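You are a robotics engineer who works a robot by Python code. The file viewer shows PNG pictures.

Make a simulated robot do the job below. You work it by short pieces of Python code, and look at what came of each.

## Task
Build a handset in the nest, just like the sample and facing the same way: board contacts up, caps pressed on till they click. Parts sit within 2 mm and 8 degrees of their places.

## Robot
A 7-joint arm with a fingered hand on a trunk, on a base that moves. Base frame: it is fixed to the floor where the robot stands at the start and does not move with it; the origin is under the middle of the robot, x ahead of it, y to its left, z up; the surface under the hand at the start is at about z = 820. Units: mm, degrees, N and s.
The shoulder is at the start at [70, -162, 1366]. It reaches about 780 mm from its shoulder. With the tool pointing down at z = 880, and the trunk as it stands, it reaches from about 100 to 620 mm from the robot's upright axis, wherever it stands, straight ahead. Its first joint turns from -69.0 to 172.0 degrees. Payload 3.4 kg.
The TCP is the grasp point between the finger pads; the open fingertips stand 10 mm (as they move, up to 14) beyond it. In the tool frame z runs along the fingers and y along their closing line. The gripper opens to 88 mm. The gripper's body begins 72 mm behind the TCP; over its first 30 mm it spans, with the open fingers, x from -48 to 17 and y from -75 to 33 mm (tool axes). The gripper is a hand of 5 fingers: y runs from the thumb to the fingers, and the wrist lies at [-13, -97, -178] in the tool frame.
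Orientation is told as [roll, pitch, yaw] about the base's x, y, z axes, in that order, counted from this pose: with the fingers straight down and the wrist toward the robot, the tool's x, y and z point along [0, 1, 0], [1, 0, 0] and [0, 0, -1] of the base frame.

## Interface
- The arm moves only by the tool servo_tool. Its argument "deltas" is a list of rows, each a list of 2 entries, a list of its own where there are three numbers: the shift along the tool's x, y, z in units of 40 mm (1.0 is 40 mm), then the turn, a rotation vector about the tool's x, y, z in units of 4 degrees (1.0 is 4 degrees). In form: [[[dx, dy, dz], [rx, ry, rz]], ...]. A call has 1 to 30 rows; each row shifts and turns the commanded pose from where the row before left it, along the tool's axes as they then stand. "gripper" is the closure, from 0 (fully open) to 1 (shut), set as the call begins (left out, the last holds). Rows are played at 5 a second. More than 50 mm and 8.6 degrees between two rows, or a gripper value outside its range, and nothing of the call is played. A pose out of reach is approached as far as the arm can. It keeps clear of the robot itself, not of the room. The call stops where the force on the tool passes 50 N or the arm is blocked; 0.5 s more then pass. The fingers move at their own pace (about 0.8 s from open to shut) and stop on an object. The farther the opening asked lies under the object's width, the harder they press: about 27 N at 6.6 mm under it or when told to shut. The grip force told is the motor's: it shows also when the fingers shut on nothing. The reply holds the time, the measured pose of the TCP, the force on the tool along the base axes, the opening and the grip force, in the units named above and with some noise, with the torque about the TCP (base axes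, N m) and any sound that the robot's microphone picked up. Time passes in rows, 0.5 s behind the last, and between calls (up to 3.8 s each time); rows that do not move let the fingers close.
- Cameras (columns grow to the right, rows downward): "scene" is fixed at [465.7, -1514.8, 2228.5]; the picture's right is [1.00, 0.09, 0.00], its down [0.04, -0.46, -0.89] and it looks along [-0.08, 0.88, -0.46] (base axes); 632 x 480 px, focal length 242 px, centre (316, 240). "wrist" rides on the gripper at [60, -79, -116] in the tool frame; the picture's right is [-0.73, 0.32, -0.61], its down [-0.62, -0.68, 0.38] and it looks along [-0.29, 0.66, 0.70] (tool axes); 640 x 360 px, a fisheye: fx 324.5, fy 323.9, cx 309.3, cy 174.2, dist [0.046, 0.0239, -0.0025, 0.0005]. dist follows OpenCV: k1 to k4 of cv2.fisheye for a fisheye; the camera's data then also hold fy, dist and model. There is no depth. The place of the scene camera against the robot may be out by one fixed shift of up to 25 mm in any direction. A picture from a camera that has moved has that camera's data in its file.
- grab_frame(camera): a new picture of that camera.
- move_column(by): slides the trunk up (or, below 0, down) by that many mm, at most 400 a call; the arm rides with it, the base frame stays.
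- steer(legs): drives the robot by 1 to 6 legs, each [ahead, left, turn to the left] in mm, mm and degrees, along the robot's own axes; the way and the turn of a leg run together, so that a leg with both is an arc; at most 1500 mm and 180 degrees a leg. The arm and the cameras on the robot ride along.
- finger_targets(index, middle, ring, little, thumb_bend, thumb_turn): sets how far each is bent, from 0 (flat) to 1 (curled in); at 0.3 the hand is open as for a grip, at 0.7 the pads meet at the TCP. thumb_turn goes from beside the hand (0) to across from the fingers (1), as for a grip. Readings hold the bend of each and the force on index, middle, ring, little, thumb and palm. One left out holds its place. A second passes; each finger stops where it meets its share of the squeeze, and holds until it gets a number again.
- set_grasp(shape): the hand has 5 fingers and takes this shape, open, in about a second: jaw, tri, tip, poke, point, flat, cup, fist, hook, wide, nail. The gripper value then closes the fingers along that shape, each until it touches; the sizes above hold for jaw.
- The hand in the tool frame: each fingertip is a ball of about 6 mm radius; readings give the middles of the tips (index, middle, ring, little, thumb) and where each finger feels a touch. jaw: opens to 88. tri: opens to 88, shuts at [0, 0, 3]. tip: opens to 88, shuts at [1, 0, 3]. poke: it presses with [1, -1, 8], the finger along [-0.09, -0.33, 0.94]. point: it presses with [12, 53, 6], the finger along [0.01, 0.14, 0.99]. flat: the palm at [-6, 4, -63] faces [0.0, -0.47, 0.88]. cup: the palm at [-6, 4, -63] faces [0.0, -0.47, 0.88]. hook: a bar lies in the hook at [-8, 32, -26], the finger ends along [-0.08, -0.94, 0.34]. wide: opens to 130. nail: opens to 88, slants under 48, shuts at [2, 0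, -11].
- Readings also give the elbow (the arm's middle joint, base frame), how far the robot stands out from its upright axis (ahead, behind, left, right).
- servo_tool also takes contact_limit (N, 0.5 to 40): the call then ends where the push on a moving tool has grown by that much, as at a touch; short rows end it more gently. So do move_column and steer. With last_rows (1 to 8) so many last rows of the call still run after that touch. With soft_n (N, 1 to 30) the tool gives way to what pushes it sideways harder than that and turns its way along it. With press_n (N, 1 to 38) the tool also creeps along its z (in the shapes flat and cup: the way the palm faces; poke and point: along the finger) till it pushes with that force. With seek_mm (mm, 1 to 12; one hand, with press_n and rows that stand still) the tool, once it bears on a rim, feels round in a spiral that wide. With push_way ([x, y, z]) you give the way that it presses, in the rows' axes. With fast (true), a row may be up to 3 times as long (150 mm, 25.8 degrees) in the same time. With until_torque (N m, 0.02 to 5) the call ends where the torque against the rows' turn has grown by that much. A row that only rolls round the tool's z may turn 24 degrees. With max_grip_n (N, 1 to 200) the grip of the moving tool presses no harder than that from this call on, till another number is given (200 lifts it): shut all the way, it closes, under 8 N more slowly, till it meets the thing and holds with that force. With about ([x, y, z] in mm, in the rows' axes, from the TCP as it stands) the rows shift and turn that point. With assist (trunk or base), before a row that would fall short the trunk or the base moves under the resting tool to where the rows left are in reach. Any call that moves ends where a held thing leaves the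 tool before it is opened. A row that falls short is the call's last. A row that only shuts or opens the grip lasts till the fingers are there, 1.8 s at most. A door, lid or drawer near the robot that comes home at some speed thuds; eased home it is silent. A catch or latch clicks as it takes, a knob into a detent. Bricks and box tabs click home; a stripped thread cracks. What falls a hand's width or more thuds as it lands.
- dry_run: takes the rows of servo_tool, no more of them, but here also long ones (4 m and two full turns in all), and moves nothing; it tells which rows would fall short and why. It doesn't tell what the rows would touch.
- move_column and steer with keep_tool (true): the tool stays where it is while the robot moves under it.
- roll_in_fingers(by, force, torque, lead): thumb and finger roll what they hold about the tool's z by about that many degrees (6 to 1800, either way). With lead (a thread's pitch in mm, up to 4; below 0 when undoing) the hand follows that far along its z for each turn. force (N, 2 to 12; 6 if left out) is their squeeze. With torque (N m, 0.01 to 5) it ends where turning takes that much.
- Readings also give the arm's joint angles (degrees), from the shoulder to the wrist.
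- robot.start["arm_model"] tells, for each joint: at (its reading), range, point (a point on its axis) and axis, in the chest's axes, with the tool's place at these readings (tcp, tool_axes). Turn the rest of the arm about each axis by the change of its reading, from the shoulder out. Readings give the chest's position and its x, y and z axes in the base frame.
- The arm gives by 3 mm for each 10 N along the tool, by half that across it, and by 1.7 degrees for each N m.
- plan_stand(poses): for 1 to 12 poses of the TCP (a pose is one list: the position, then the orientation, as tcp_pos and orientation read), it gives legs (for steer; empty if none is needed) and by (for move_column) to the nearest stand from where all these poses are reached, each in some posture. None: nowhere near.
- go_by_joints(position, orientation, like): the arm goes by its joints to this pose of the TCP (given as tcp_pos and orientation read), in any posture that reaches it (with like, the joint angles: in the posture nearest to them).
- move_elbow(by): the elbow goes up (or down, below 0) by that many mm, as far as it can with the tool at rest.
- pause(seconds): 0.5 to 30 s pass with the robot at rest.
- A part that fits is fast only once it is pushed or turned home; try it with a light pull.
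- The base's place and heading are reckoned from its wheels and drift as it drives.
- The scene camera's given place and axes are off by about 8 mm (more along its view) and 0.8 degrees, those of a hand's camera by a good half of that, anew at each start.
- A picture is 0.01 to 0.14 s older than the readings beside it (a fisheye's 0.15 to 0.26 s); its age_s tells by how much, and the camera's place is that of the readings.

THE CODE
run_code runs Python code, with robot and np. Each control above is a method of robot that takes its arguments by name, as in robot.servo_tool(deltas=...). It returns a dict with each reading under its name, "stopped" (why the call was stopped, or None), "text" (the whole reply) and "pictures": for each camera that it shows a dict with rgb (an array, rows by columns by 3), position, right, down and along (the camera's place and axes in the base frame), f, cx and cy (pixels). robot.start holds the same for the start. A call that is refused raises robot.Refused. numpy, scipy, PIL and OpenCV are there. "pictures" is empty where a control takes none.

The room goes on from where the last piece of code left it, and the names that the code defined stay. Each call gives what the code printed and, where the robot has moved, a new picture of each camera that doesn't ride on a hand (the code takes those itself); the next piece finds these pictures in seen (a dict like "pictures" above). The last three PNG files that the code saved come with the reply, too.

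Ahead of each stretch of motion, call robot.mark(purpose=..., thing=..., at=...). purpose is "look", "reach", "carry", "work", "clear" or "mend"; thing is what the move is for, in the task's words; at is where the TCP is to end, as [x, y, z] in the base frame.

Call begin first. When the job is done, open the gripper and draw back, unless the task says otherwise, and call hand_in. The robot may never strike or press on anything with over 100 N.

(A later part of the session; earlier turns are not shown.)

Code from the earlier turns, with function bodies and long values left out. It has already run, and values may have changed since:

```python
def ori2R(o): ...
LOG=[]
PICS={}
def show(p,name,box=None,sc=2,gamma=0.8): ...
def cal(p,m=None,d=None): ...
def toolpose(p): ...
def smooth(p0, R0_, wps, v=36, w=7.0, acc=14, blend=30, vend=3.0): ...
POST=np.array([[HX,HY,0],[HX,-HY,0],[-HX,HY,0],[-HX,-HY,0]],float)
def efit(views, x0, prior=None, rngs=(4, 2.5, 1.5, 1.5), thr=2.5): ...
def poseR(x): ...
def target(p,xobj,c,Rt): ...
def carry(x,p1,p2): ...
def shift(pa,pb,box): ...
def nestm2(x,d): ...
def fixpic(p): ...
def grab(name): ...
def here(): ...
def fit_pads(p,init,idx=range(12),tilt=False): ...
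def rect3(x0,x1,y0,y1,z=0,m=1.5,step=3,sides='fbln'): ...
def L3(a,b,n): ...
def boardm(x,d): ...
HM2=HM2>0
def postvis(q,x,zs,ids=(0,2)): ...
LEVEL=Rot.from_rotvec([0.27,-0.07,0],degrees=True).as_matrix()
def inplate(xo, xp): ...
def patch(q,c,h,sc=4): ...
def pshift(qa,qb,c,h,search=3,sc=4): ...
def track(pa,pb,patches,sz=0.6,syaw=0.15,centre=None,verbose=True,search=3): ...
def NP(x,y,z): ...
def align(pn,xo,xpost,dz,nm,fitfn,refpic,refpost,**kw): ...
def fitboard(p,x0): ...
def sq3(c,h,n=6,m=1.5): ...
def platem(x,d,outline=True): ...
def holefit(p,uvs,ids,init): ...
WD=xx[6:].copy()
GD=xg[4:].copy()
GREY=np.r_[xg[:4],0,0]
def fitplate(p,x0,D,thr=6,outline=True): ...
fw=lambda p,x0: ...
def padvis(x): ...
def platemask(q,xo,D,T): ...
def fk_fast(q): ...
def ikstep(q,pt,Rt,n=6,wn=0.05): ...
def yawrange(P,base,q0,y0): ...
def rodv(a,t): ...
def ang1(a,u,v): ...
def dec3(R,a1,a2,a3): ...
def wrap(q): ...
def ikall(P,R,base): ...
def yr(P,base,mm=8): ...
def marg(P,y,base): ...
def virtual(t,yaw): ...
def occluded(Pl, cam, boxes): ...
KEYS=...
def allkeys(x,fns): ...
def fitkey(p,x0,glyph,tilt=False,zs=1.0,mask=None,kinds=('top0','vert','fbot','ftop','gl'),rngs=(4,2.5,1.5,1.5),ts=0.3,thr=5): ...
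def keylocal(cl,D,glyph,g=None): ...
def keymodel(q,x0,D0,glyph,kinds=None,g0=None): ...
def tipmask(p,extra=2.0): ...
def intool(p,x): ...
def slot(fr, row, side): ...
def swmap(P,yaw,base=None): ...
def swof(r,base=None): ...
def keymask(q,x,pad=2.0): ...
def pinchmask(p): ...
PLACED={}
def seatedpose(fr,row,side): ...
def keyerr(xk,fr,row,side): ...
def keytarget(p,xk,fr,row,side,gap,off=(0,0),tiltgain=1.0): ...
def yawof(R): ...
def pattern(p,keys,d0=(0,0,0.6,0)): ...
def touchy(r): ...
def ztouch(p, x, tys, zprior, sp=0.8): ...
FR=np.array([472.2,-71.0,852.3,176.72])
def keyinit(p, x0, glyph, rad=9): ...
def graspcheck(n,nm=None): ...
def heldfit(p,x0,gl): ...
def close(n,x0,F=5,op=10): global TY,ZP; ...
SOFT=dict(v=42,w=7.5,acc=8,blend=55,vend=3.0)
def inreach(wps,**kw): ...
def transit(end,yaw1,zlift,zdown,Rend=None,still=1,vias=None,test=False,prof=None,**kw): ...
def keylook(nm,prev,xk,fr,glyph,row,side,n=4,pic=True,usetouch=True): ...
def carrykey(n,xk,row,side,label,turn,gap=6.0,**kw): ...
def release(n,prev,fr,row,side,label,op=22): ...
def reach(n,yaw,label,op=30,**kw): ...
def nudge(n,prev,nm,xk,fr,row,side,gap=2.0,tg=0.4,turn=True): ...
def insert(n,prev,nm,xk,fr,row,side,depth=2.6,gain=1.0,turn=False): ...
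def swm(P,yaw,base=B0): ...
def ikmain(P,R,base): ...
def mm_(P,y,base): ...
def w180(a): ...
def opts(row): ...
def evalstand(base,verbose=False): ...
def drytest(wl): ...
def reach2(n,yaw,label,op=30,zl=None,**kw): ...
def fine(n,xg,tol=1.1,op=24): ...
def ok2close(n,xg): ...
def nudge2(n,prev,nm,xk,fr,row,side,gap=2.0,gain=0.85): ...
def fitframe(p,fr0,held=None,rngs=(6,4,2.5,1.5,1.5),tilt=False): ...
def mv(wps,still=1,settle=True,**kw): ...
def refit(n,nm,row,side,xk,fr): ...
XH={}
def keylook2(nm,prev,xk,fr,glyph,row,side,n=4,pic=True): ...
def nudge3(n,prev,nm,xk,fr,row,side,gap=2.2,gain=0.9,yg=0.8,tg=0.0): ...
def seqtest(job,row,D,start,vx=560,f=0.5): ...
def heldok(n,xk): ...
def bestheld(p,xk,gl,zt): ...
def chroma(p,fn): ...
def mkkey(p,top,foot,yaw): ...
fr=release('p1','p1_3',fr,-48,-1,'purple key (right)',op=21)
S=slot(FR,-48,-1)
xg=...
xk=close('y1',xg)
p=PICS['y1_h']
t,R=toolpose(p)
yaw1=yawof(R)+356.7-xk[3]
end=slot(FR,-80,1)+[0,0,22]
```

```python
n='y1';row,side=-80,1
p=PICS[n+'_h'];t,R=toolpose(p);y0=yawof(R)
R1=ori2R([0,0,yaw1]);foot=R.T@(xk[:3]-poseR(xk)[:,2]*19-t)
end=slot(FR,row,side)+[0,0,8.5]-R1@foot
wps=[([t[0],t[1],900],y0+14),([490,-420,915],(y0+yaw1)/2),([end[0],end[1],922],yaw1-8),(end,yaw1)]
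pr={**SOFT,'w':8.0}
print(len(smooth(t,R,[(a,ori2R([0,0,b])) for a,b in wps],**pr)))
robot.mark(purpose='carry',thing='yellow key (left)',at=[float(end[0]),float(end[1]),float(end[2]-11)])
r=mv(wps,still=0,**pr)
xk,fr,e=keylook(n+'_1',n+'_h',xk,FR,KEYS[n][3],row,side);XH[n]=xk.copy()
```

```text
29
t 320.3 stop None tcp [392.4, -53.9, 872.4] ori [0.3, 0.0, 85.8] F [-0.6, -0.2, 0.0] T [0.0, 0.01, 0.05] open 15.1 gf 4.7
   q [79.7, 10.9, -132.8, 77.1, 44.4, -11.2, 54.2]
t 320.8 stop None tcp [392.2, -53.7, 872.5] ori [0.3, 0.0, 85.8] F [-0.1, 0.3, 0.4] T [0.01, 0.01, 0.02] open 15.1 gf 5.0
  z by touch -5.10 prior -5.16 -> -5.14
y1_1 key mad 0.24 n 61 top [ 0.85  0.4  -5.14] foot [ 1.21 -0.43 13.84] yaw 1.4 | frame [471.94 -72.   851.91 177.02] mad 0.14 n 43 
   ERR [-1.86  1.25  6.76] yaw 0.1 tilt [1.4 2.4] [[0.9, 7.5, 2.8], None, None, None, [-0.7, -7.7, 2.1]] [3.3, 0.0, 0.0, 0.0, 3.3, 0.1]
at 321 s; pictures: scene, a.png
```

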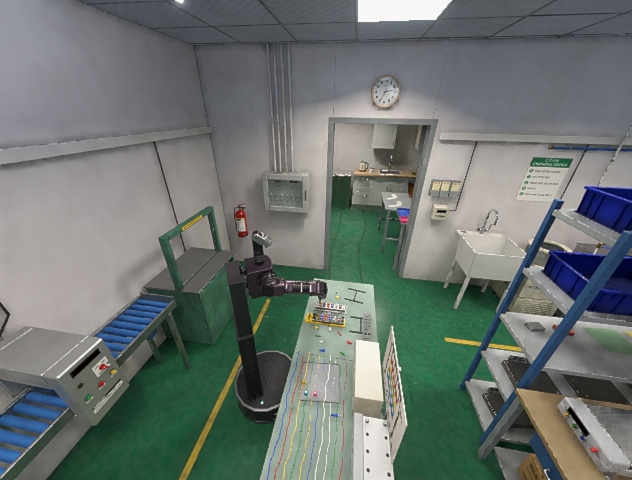

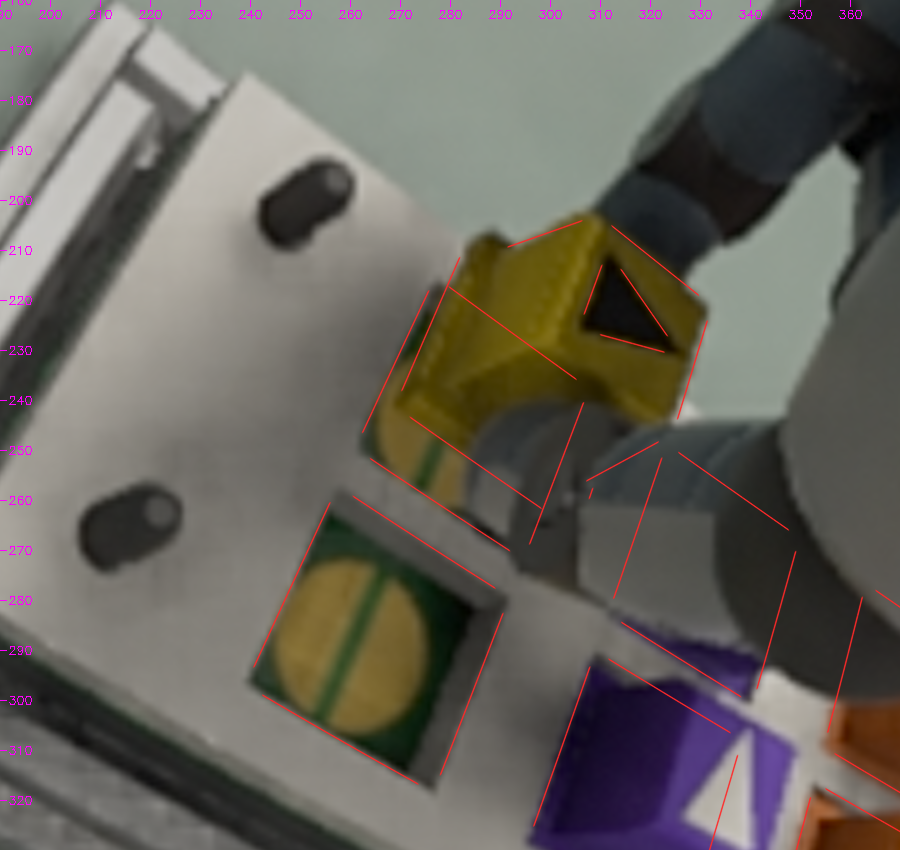

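```python
xk,fr,e=nudge3('y1','y1_1','y1_2',xk,fr,-80,1,gap=2.4,gain=0.9,yg=0)
```

```text
t 321.8 stop None tcp [395.1, -54.6, 868.9] ori [0.3, 0.0, 85.8] F [0.2, 0.2, -0.2] T [-0.01, 0.02, -0.02] open 15.1 gf 5.2
   q [78.0, 11.6, -130.8, 76.0, 48.2, -11.7, 48.2]
t 322.3 stop None tcp [394.8, -54.6, 868.8] ori [0.3, 0.0, 85.8] F [0.2, -0.6, 0.2] T [0.01, 0.01, 0.01] open 15.1 gf 4.8
y1_2 top moved [-0.01  0.01] yaw 0.0 mad 0.21 | frame [473.3  -72.43 853.08 176.86] mad 0.08 n 31 
   ERR [-0.64  0.64  1.88] yaw 0.2 tilt [1.4 2.3] [[0.7, 7.7, 3.3], None, None, None, [-0.1, -8.1, 1.6]] [3.3, 0.1, 0.0, 0.0, 3.3, 0.1]
at 322 s; pictures: scene, a.png
```

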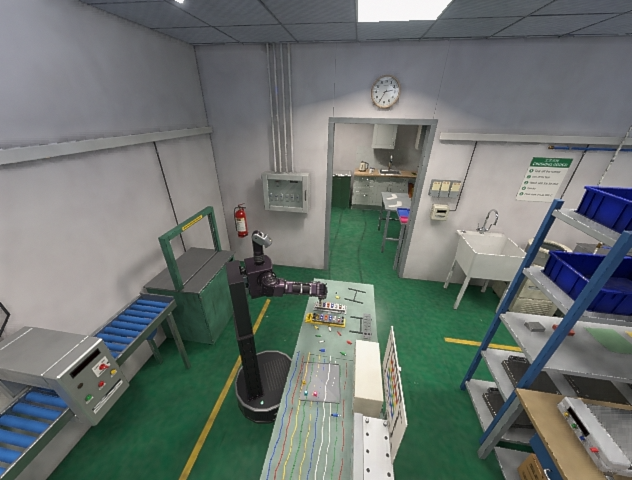

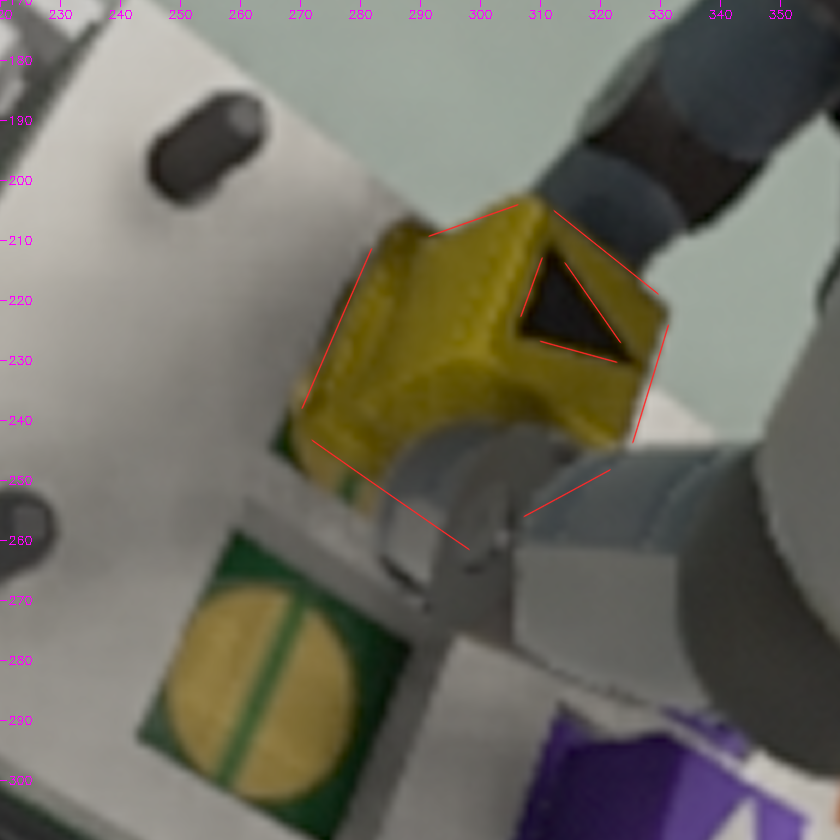

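```python
xk,fr,e=insert('y1','y1_2','y1_3',xk,fr,-80,1,gain=0.9,depth=2.3)
```

```text
t 323.8 stop None tcp [395.3, -55.3, 864.9] ori [0.3, 0.0, 85.8] F [0.4, 0.5, -0.2] T [0.01, 0.01, 0.02] open 12.7 gf 5.1
   q [76.8, 12.3, -129.1, 75.5, 51.1, -12.3, 43.7]
t 324.3 stop None tcp [395.3, -55.3, 865.0] ori [0.3, 0.0, 85.8] F [-0.3, -0.2, -0.3] T [0.01, -0.03, 0.0] open 13.5 gf 4.9
y1_3 top moved [-0.2   0.67] yaw -2.0 mad 0.21 | frame [472.46 -72.57 853.51 176.94] mad 0.13 n 27 
   ERR [ 0.53  0.87 -2.35] yaw 0.1 tilt [1.3 2.6] [[1.2, 8.7, 2.1], None, None, None, [0.5, -8.3, 2.1]] [3.8, 0.0, 0.0, 0.1, 3.8, 0.0]
at 324 s; pictures: scene, a.png
```

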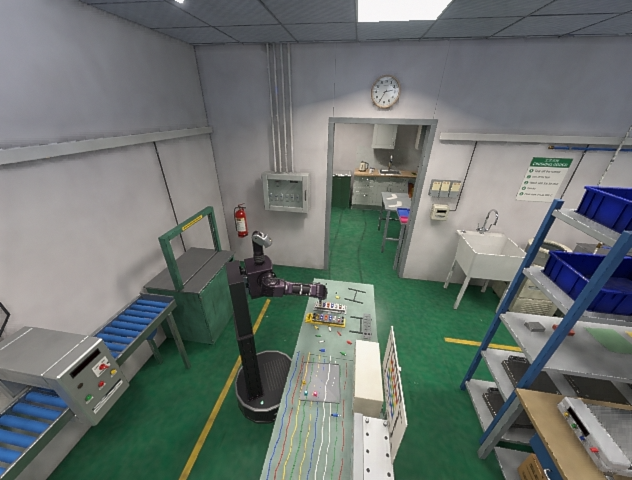

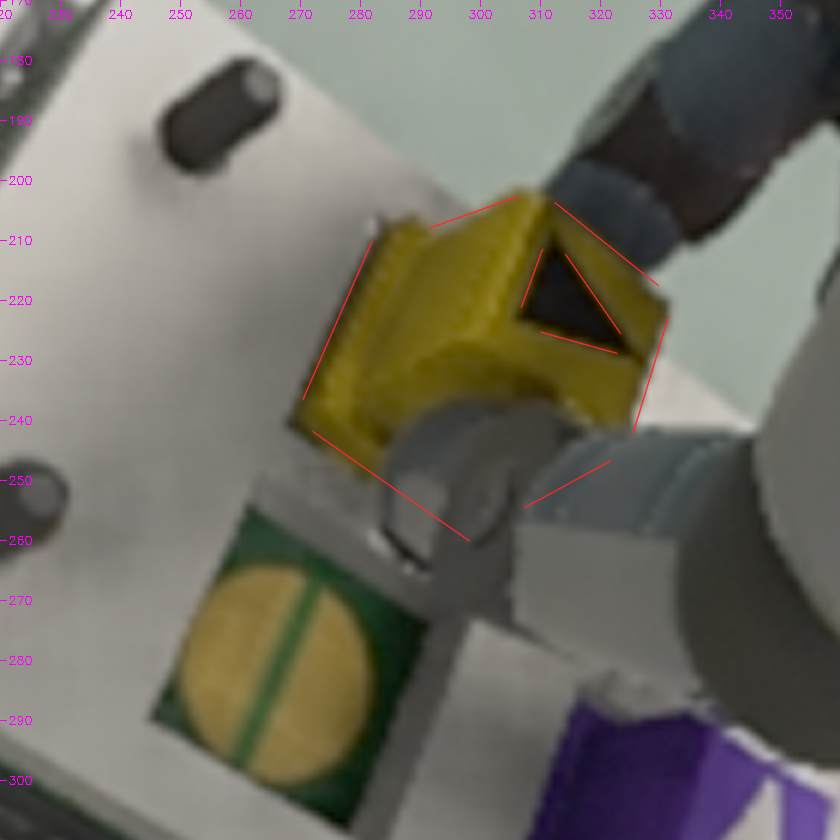

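```python
fr=release('y1','y1_3',fr,-80,1,'yellow key (left)',op=22)
```

```text
t 325.5 stop None tcp [395.3, -55.3, 865.0] ori [0.3, 0.0, 85.8] F [-0.8, 0.3, 0.1] T [0.01, 0.0, -0.02] open 21.6 gf 0.1
seated? [ 0.27 -0.77 -0.  ] yaw -0.0 mad 0.36 n 45 [-0.4, 16.1, 3.3] [0.5, -17.2, 1.8] None
at 326 s; pictures: scene, b.png
```

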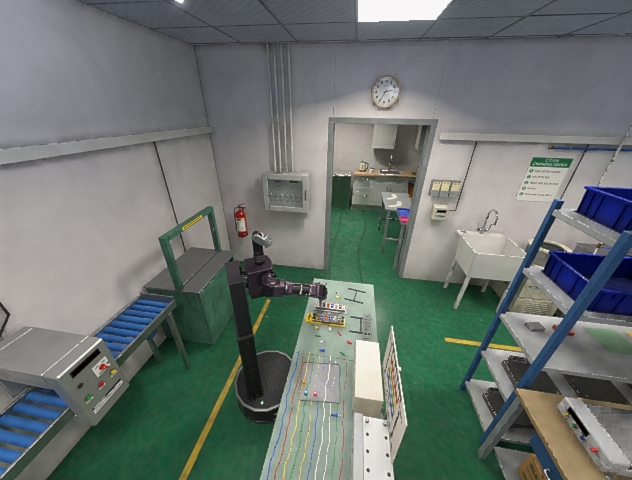

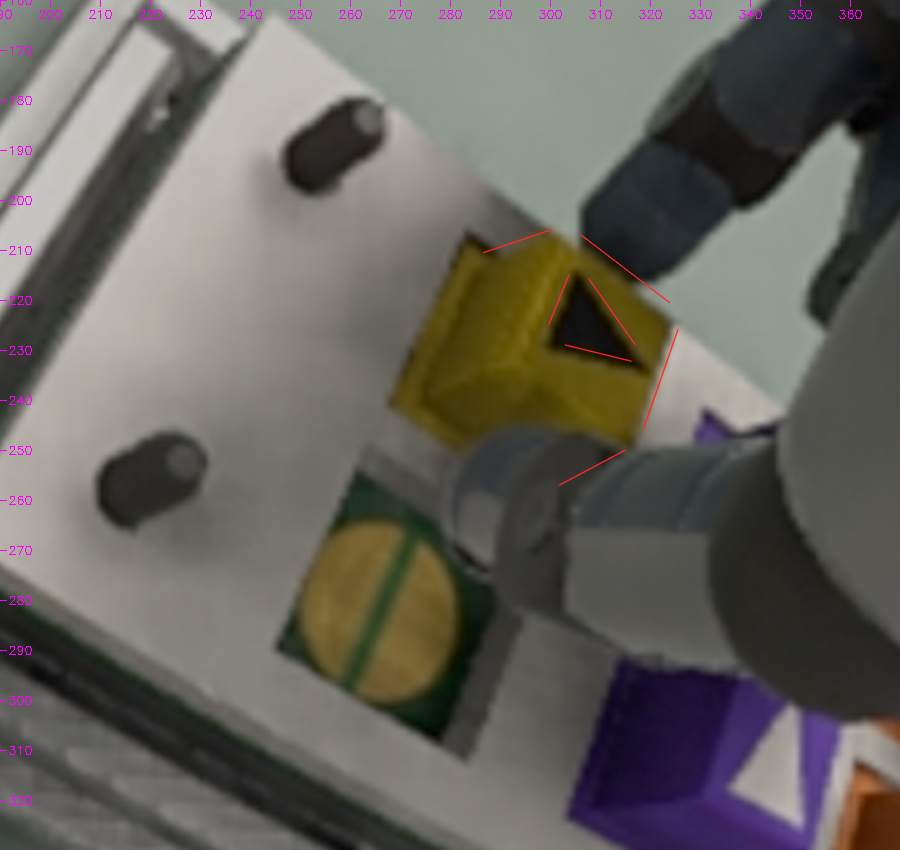

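```python
t,R=here()
res={}
for vx in (440,470,500,530):
    for f in (0.5,0.65):
        r=seqtest([('y2',-1,-70.3,-3.3)],-80,0,([t[0],t[1],912],85.8),vx,f);print(vx,f,r[0][:120]);res[(vx,f)]='every' in r[0]
```

```text
440 0.5 every row is in reach
440 0.65 would fall short: row 9 (row 9: joint 3, 6 at its end (1 is at the shoulder); short by 96.0 mm and 8.0 degrees; another 
470 0.5 every row is in reach
470 0.65 every row is in reach
500 0.5 every row is in reach
500 0.65 every row is in reach
530 0.5 every row is in reach
530 0.65 every row is in reach
at 326 s; pictures: scene
```

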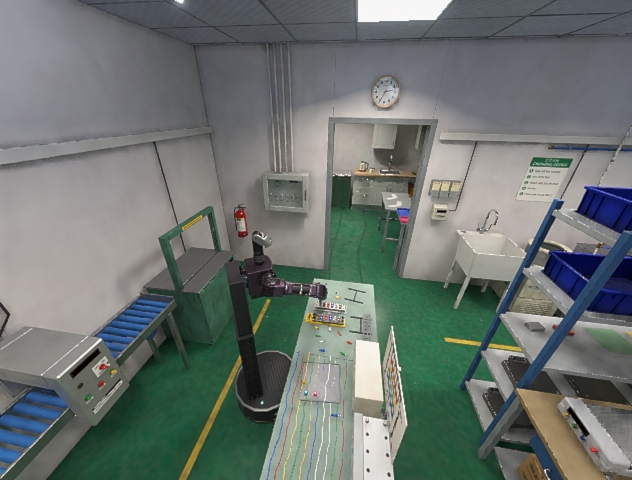

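```python
xg=reach2('y2',-70.3,'yellow key (right)',still=2,vias=[(460,-420,0.5),(480,-420,0.5),(500,-420,0.5),(530,-420,0.5)])
print(LOG[-1]['elbow'])
```

```text
via 460 -420 0.5 rows 25
t 331.7 stop None tcp [352.1, -692.3, 860.0] ori [0.1, -0.2, -70.1] F [-0.1, -0.4, -0.8] T [0.01, 0.02, -0.01] open 21.9 gf 0.1
   q [35.9, 87.9, -108.0, 111.3, 21.5, -64.2, 166.1]
t 332.2 stop None tcp [351.9, -692.4, 859.9] ori [0.1, -0.2, -70.1] F [-0.2, 1.0, -0.5] T [-0.03, -0.03, 0.03] open 21.9 gf 0.1
y2_a pattern [ 0.68 -0.44  1.65  0.07] ['y2', 'teal', 'pink'] mad 0.28 | key [ 352.28 -692.14  843.65  108.6 ] mad 0.24 n 64 top [ 0.39 -0.19 16.25] foot [ 0.32 -0.27 35.25] yaw -1.2
t 333.3 stop None tcp [350.7, -691.9, 841.0] ori [-0.3, 0.0, -71.3] F [0.9, 0.5, -0.2] T [-0.02, -0.03, 0.0] open 29.2 gf 0.0
   q [34.8, 84.5, -108.2, 107.1, 22.8, -62.8, 167.4]
t 333.8 stop None tcp [350.6, -691.9, 841.1] ori [-0.3, 0.0, -71.3] F [0.1, 0.4, -0.6] T [-0.04, 0.0, -0.02] open 29.2 gf 0.0
None
y2_g pattern [-1.32 -0.2   1.39  0.19] ['y2', 'teal', 'pink'] mad 0.37 | key [ 350.25 -691.88  843.39  109.83] mad 0.17 n 63 top [-0.33 -0.13 -2.29] foot [-0.25 -0.13 16.71] yaw 1.2
[280.1, -700.2, 1261.3]
at 334 s; pictures: scene, a.png
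```

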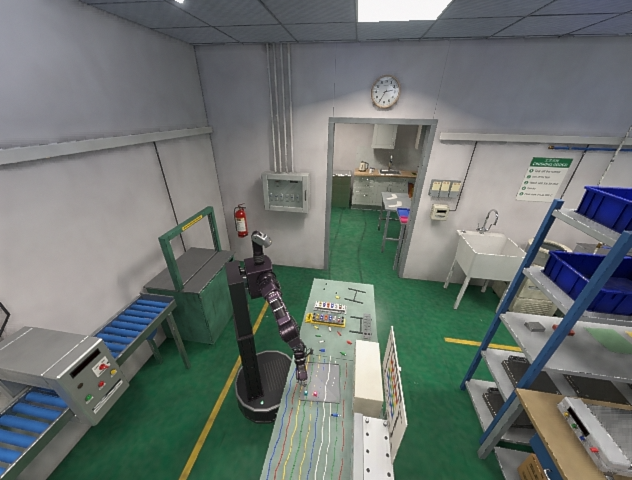

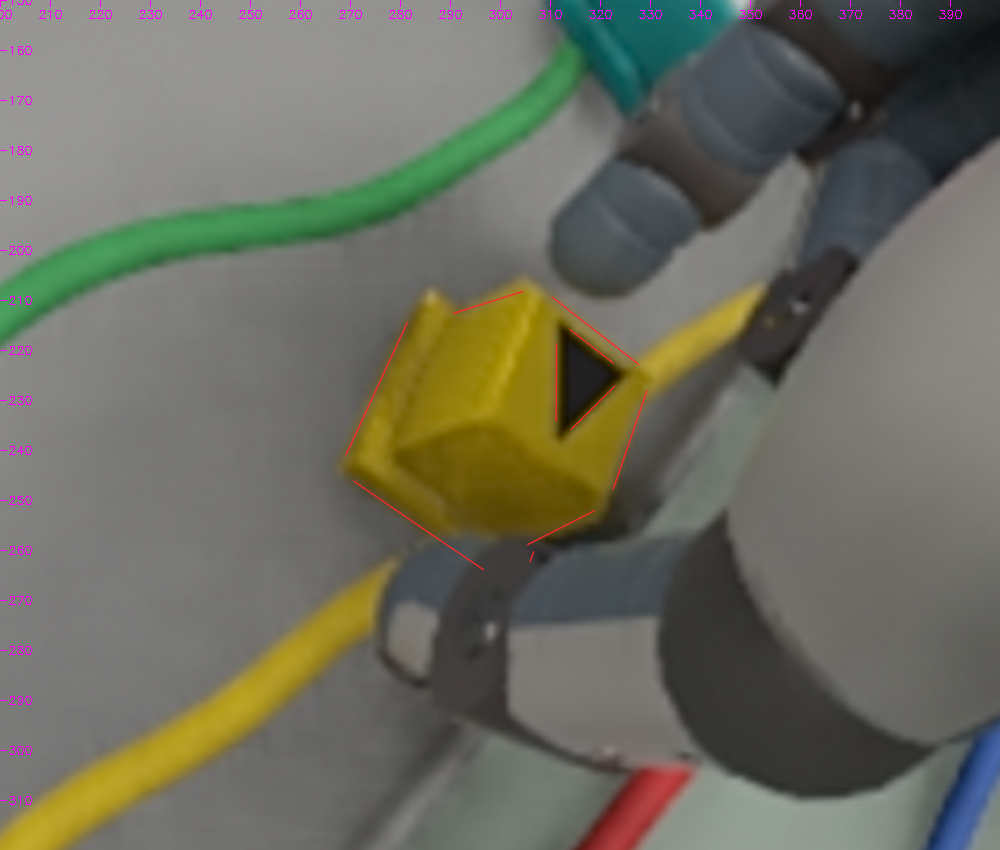

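```python
xk=close('y2',xg)
print(heldok('y2',xk))
p=PICS['y2_h'];t,R=toolpose(p);yaw1=yawof(R)+176.7-xk[3];print(yaw1)
S=slot(FR,-80,-1);y0=yawof(R)
for vx in (440,470,500,530):
  for f in (0.35,0.5,0.7):
    print(vx,f,drytest([([t[0],t[1],900],y0),([vx,-420,915],y0+(yaw1-y0)*f),([S[0],S[1],922],yaw1),([S[0],S[1],863],yaw1),([S[0]+2,S[1]+3,863],yaw1-3),([S[0]-3,S[1]+3,863],yaw1-3),([S[0],S[1],912],yaw1)]))
```

```text
t 335.6 stop None tcp [350.7, -691.9, 841.1] ori [-0.3, 0.0, -71.3] F [0.4, 0.6, 0.0] T [0.02, -0.03, 0.03] open 13.8 gf 4.3
[-0.7, 10.9, 2.5] [-0.3, -12.8, 2.0] [[0.4, 7.2, 3.4], None, None, None, [-0.3, -9.3, 1.9]] [4.3, 0.0, 0.0, 0.0, 4.4, 0.0]
  z by touch -3.49 prior -2.59 -> -3.13
mad 0.14 n 59 top [-0.05 -0.49 -3.13] foot [ 0.17 -0.88 15.87] yaw 2.1
True
-5.430797650154332
440 0.35 ('every row is in reach', 7)
440 0.5 ('every row is in reach', 7)
440 0.7 ('every row is in reach', 8)
470 0.35 ('every row is in reach', 7)
470 0.5 ('every row is in reach', 7)
470 0.7 ('every row is in reach', 8)
500 0.35 ('every row is in reach', 7)
500 0.5 ('every row is in reach', 7)
500 0.7 ('every row is in reach', 8)
530 0.35 ('every row is in reach', 7)
530 0.5 ('every row is in reach', 7)
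530 0.7 ('every row is in reach', 8)
at 336 s; pictures: scene, b.png
```

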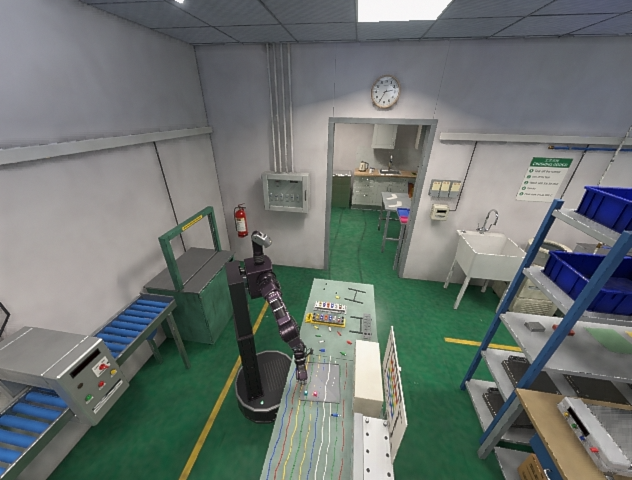

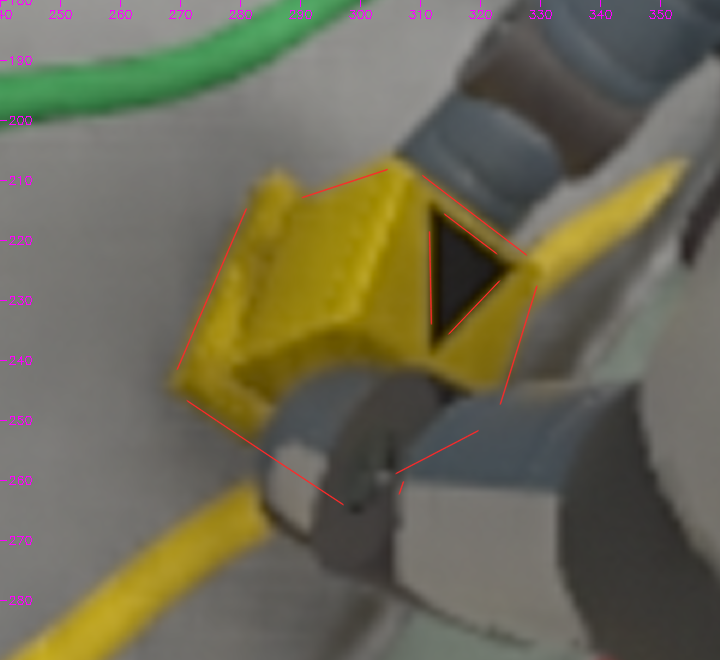

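```python
print(POST)
xk,fr,e=carrykey('y2',xk,-80,-1,'yellow key (right)',176.7,gap=8.5,vias=[(460,-420,0.5),(480,-420,0.5),(500,-420,0.5)])
XH['y2']=xk.copy()
show(PICS['y2_1'],'b.png')
```

```text
[[ 107.   18.    0.]
 [ 107.  -18.    0.]
 [-107.   18.    0.]
 [-107.  -18.    0.]]
via 460 -420 0.5 rows 24
t 341.8 stop None tcp [394.5, -80.0, 876.7] ori [0.3, 0.0, -5.4] F [0.1, -0.5, -0.7] T [0.0, 0.02, 0.01] open 13.2 gf 4.9
   q [75.9, -1.2, -127.2, 79.5, 48.4, -76.0, 136.9]
t 342.4 stop None tcp [394.4, -80.1, 876.6] ori [0.2, 0.1, -5.4] F [-0.2, -0.8, 0.1] T [0.0, -0.04, 0.0] open 13.2 gf 5.1
  z by touch -3.65 prior -3.12 -> -3.27
y2_1 key mad 0.10 n 54 top [ 0.9  -0.89 -3.27] foot [ 1.31 -0.5  15.73] yaw -0.7 | frame [471.72 -71.45 852.09 176.59] mad 0.09 n 18 
   ERR [2.86 0.68 8.79] yaw -2.7 tilt [-1.1 -1.5] [[1.2, 6.4, 2.9], None, None, None, [1.1, -8.9, 2.3]] [4.3, 0.0, 0.0, 0.0, 4.2, 0.1]
at 342 s; pictures: scene, a.png, b.png
```

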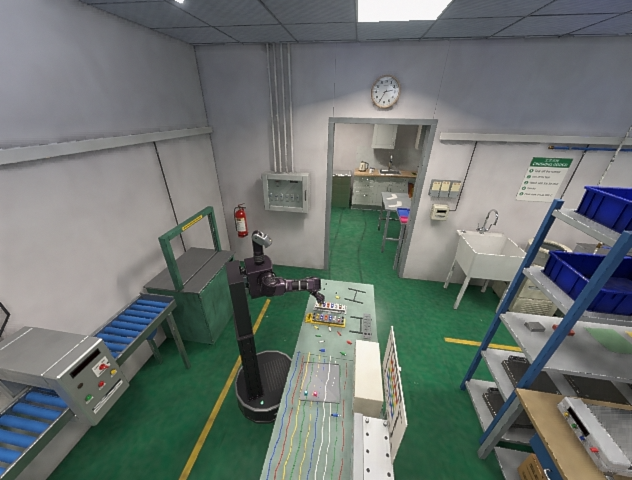

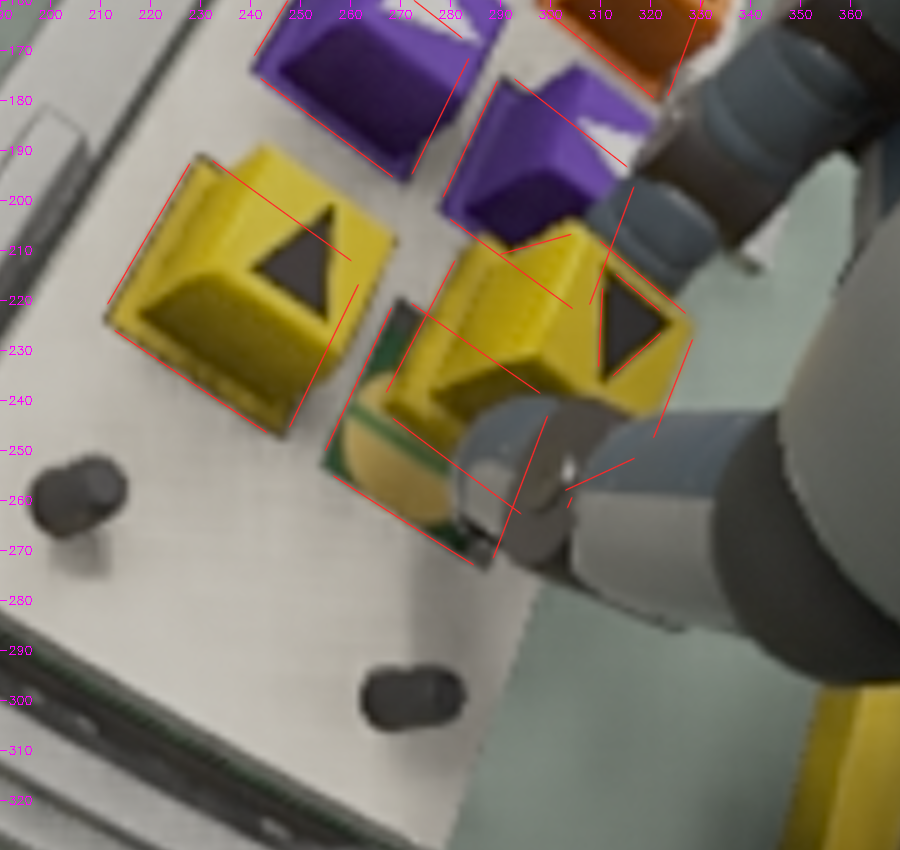

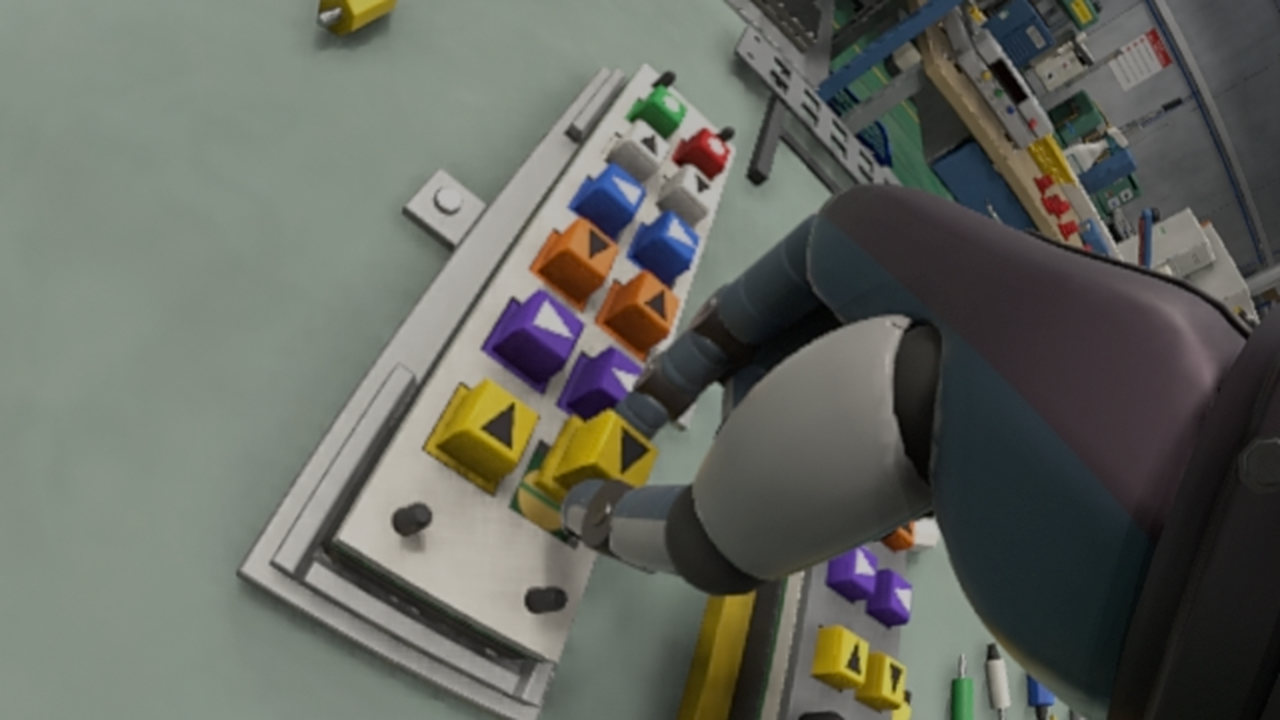

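```python
def fitframe2(p,fr0,held=None,rngs=(3,2,1.5,1.5),tilt=False):
    q=cal(p);x=np.r_[fr0[:4],0,0]
    for rg in (rngs[:2],rngs[2:]):
        M=pinchmask(p)
        if held is not None: M=M|keymask(q,held)
        KM={k:keymask(q,seatedpose(x,*k),1.0) for k in PLACED}
        views=[]
        R0=poseR(x)
        for row in (80,48,16,-16,-48,-80):
            for side in (1,-1):
                pc=R0.T@(slot(x,row,side)-x[:3])
                if np.linalg.norm(slot(x,row,side)-q['position'])>230: continue
                Mk=M.copy()
                for k in KM:
                    if k!=(row,side): Mk|=KM[k]
                cs=sq3(pc,WD[0] if (row,side) not in PLACED else WD[0]-0.15,n=8,m=1.8)
                if (row,side) in PLACED:
                    cam=R0.T@(q['position']-x[:3])
                    cs=[k for k in cs if ((k.mean(0)-pc)[:2]@(cam-k.mean(0))[:2])>60]
                if cs: views.append((q,(lambda y,cs=cs:[k@poseR(y).T+y[:3] for k in cs]),Mk))
        x,inf=efit(views,x,rngs=rg,thr=9,prior=lambda y:y[4:6]*(0.4/0.3 if tilt else 100))
    return x,inf
p=PICS['y2_1']
f2,inf=fitframe2(p,fr,xk);print(f2,inf['n'],inf['mad'],keyerr(xk,f2,-80,-1))
_ff=fitframe2
fr=f2
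xk,fr,e=nudge3('y2','y2_1','y2_2',xk,fr,-80,-1,gap=2.5,gain=0.92,yg=0.7)
```

```text
[472.03273676 -71.50108171 851.12071926 176.72817406   0.00003686  -0.00007451] 99 0.1364938474481948 (array([2.51391409, 0.89453542, 9.76099756]), np.float64(-2.8746117829817877), array([-1.13944381, -1.47917359]))
t 343.5 stop None tcp [391.6, -80.2, 871.5] ori [0.3, 0.2, -3.7] F [-0.1, 0.4, 0.6] T [-0.02, 0.02, 0.01] open 14.0 gf 5.3
   q [75.1, -1.1, -127.8, 79.3, 47.1, -74.8, 136.3]
t 344.0 stop None tcp [391.6, -80.4, 871.5] ori [0.3, 0.2, -3.7] F [-0.2, 0.2, -0.9] T [0.03, 0.01, -0.02] open 14.0 gf 4.7
y2_2 top moved [-0.07 -0.76] yaw 3.8 mad 0.14 | frame [471.77 -71.41 853.18 176.72] mad 0.13 n 94 
   ERR [-0.09 -0.45  2.6 ] yaw -1.2 tilt [-1.  -1.4] [[-0.2, 7.5, 3.1], None, None, None, [0.0, -9.1, 2.6]] [4.1, 0.0, 0.1, 0.0, 4.0, 0.0]
at 344 s; pictures: scene, a.png
```

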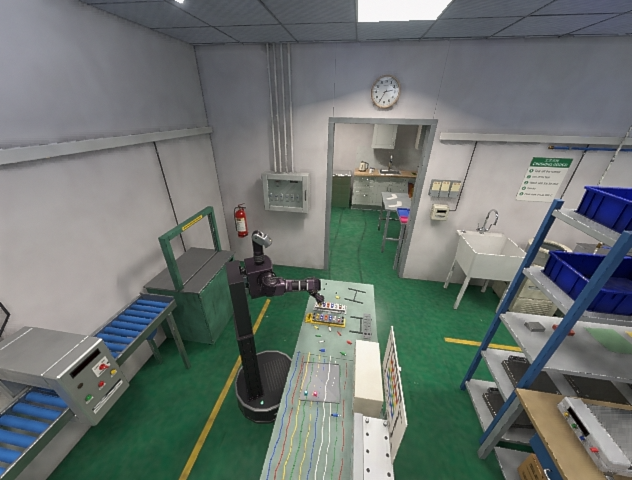

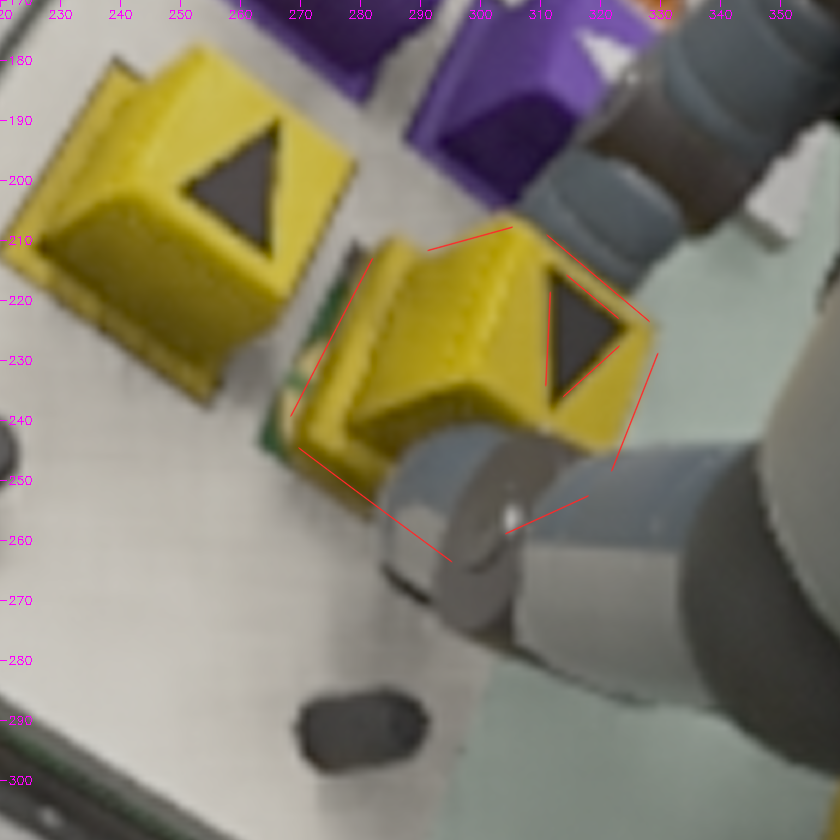

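```python
p=PICS['y2_2'];x_=xk.copy();x_[3]+=3.3
x1=bestheld(p,x_,KEYS['y2'][3],-3.27)
print(keyerr(x1,fr,-80,-1))
```

```text
41.0 top [ 0.15 -0.7  -3.27] foot [ 0.54 -1.33 15.72] yaw 2.3 mad 0.12 n 56
40.9 top [ 0.15 -0.7  -3.27] foot [ 0.55 -1.32 15.72] yaw 2.3 mad 0.12 n 56
40.7 top [ 0.15 -0.7  -3.27] foot [ 0.54 -1.32 15.72] yaw 2.3 mad 0.13 n 56
40.3 top [ 0.15 -0.71 -3.27] foot [ 0.54 -1.29 15.72] yaw 2.4 mad 0.13 n 56
(array([-0.90448824, -0.44869388,  2.61257867]), np.float64(1.826908793315141), array([ 2.07419319, -1.39100097]))
at 344 s; pictures: a.png
```

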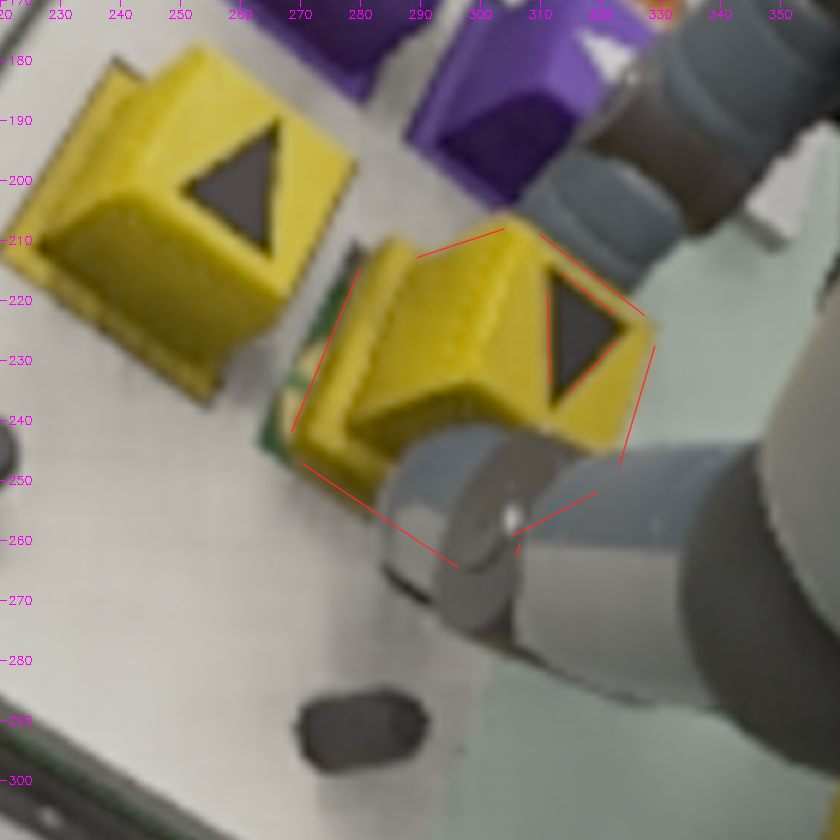

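```python
xk=x1
xk,fr,e=insert('y2','y2_2','y2_3',xk,fr,-80,-1,gain=0.9,depth=2.4,turn=True)
```

```text
t 345.5 stop None tcp [393.7, -80.0, 865.8] ori [0.3, -0.2, -4.7] F [0.0, 0.1, 0.2] T [-0.03, 0.0, 0.0] open 14.3 gf 4.7
   q [74.2, -1.6, -127.7, 77.8, 47.0, -75.0, 136.7]
t 346.0 stop None tcp [393.7, -80.2, 865.7] ori [0.3, -0.2, -4.7] F [-0.5, 0.7, -0.5] T [0.01, -0.01, -0.01] open 14.3 gf 5.0
y2_3 top moved [0.61 0.15] yaw -0.8 mad 0.09 | frame [472.43 -71.48 851.4  176.75] mad 0.11 n 82 
   ERR [ 1.2   0.19 -1.42] yaw 0.8 tilt [ 1.8 -1.6] [[0.9, 7.8, 2.6], None, None, None, [-0.7, -7.8, 1.3]] [3.2, 0.1, 0.1, 0.0, 3.3, 0.0]
at 346 s; pictures: scene, a.png
```

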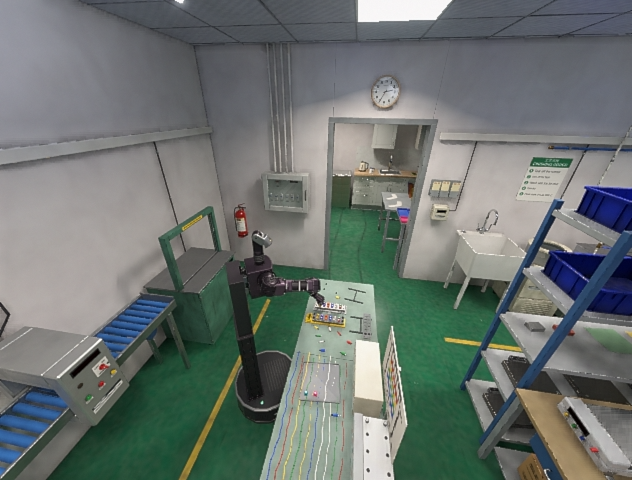

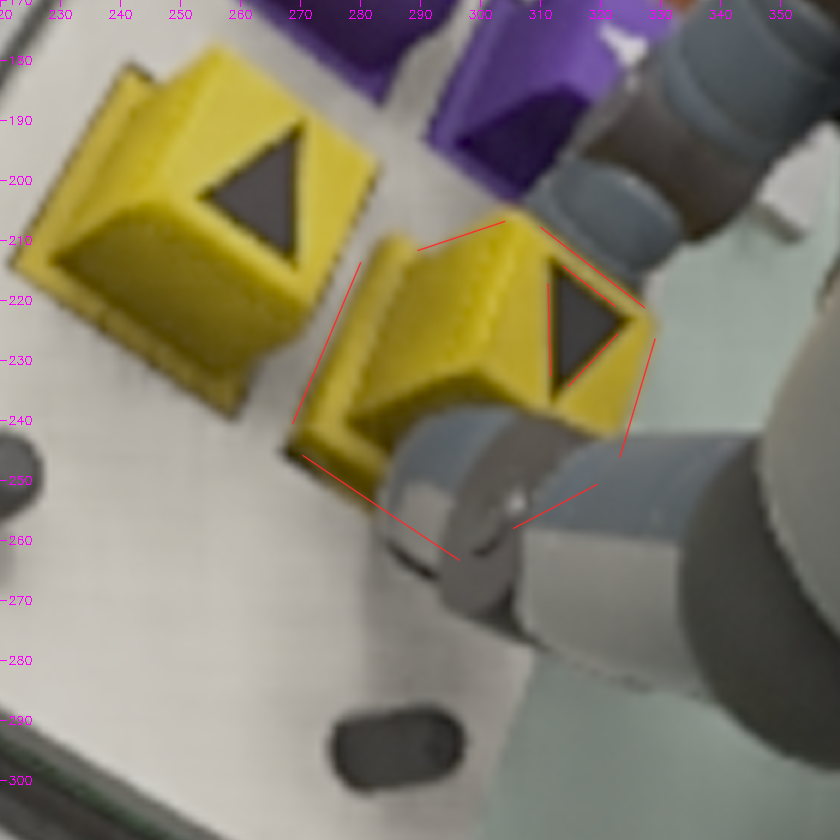

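```python
t,R=here()
r=mv([(t+[-0.6,0,-1.3],R)],v=1.6,acc=1.6,vend=1.5,still=1,contact_limit=2.0)
xk,fr,e=keylook2('y2_4','y2_3',xk,fr,KEYS['y2'][3],-80,-1)
```

```text
t 347.0 stop None tcp [392.4, -79.6, 864.0] ori [0.3, -0.2, -4.7] F [-0.5, -0.6, 0.0] T [0.0, -0.02, 0.03] open 13.9 gf 5.0
   q [73.4, -1.1, -126.4, 77.9, 46.0, -76.0, 136.1]
t 347.5 stop None tcp [392.6, -79.6, 864.0] ori [0.3, -0.2, -4.7] F [0.9, -0.8, -0.3] T [0.0, 0.01, -0.03] open 11.3 gf 4.6
y2_4 top moved [-0.6   0.67] yaw 0.9 mad 0.11 | frame [471.85 -70.84 850.78 176.6 ] mad 0.08 n 83 
   ERR [ 0.08  0.5  -2.49] yaw 0.9 tilt [ 1.8 -1.4] [[0.9, 6.6, 1.8], None, None, None, [1.2, -9.0, 2.0]] [2.0, 0.0, 0.0, 0.0, 2.1, 0.1]
at 348 s; pictures: scene, a.png
```

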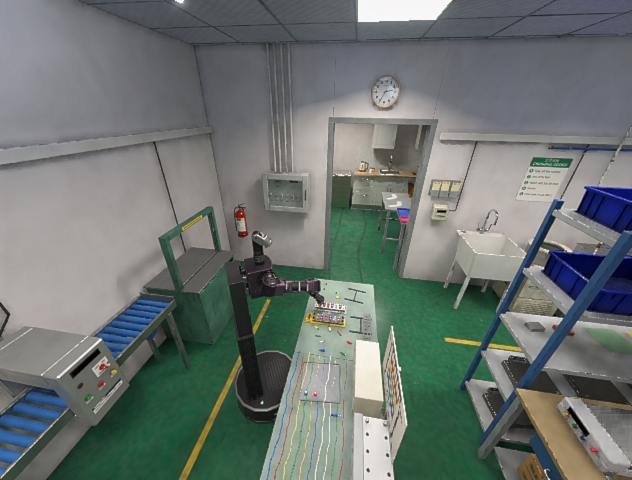

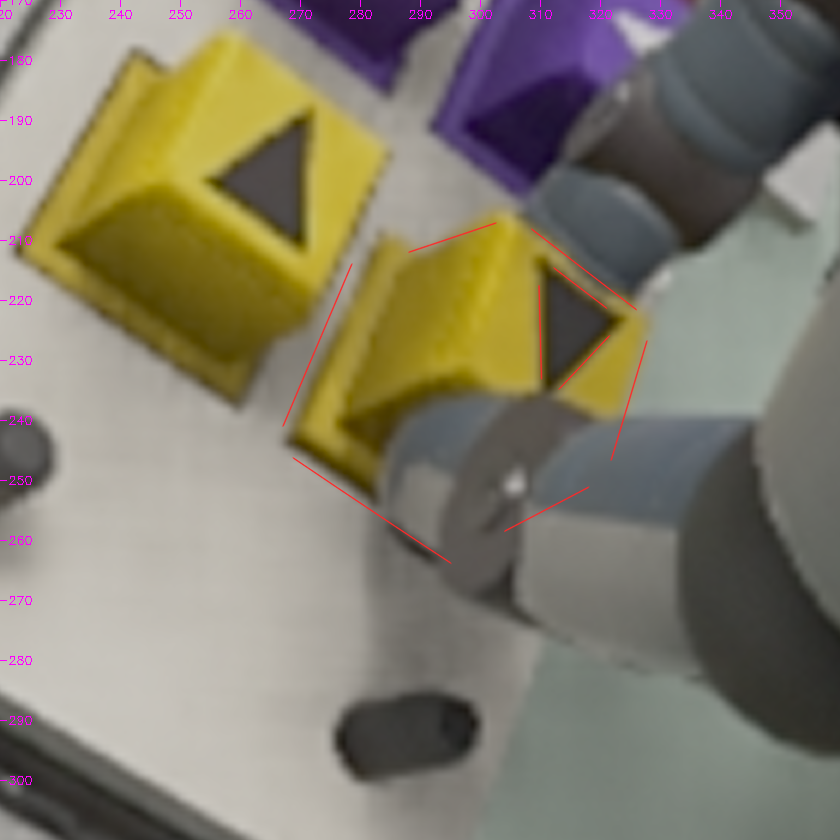

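```python
fr=release('y2','y2_4',fr,-80,-1,'yellow key (right)',op=20)
show(PICS['y2_r'],'a.png')
print(GREY,GD,WD,HM2,LEVEL)
```

```text
t 348.9 stop None tcp [392.6, -79.6, 864.1] ori [0.3, -0.2, -4.7] F [0.7, 0.0, -0.8] T [0.04, -0.04, 0.0] open 22.0 gf 0.0
seated? [ 0.01 -0.52 -0.  ] yaw -0.5 mad 0.19 n 44 [0.0, 14.8, 2.9] [-0.4, -15.8, 2.0] None
[ 754.34735855 -223.24624724  833.13878897   85.57473682    0.            0.        ] [  8.84343835   3.05960745 117.          29.        ] [ 10.38718024   3.18621892 118.02192838  29.16764747] [[False False False ... False False False]
 [False False False ... False False False]
 [False False False ... False False False]
 ...
 [False False False ...  True  True  True]
 [False False False ...  True  True  True]
 [False False False ...  True  True  True]] [[ 0.99999925 -0.00000288 -0.00122173]
 [-0.00000288  0.9999889  -0.00471237]
 [ 0.00122173  0.00471237  0.99998815]]
at 349 s; pictures: scene, b.png, a.png
```

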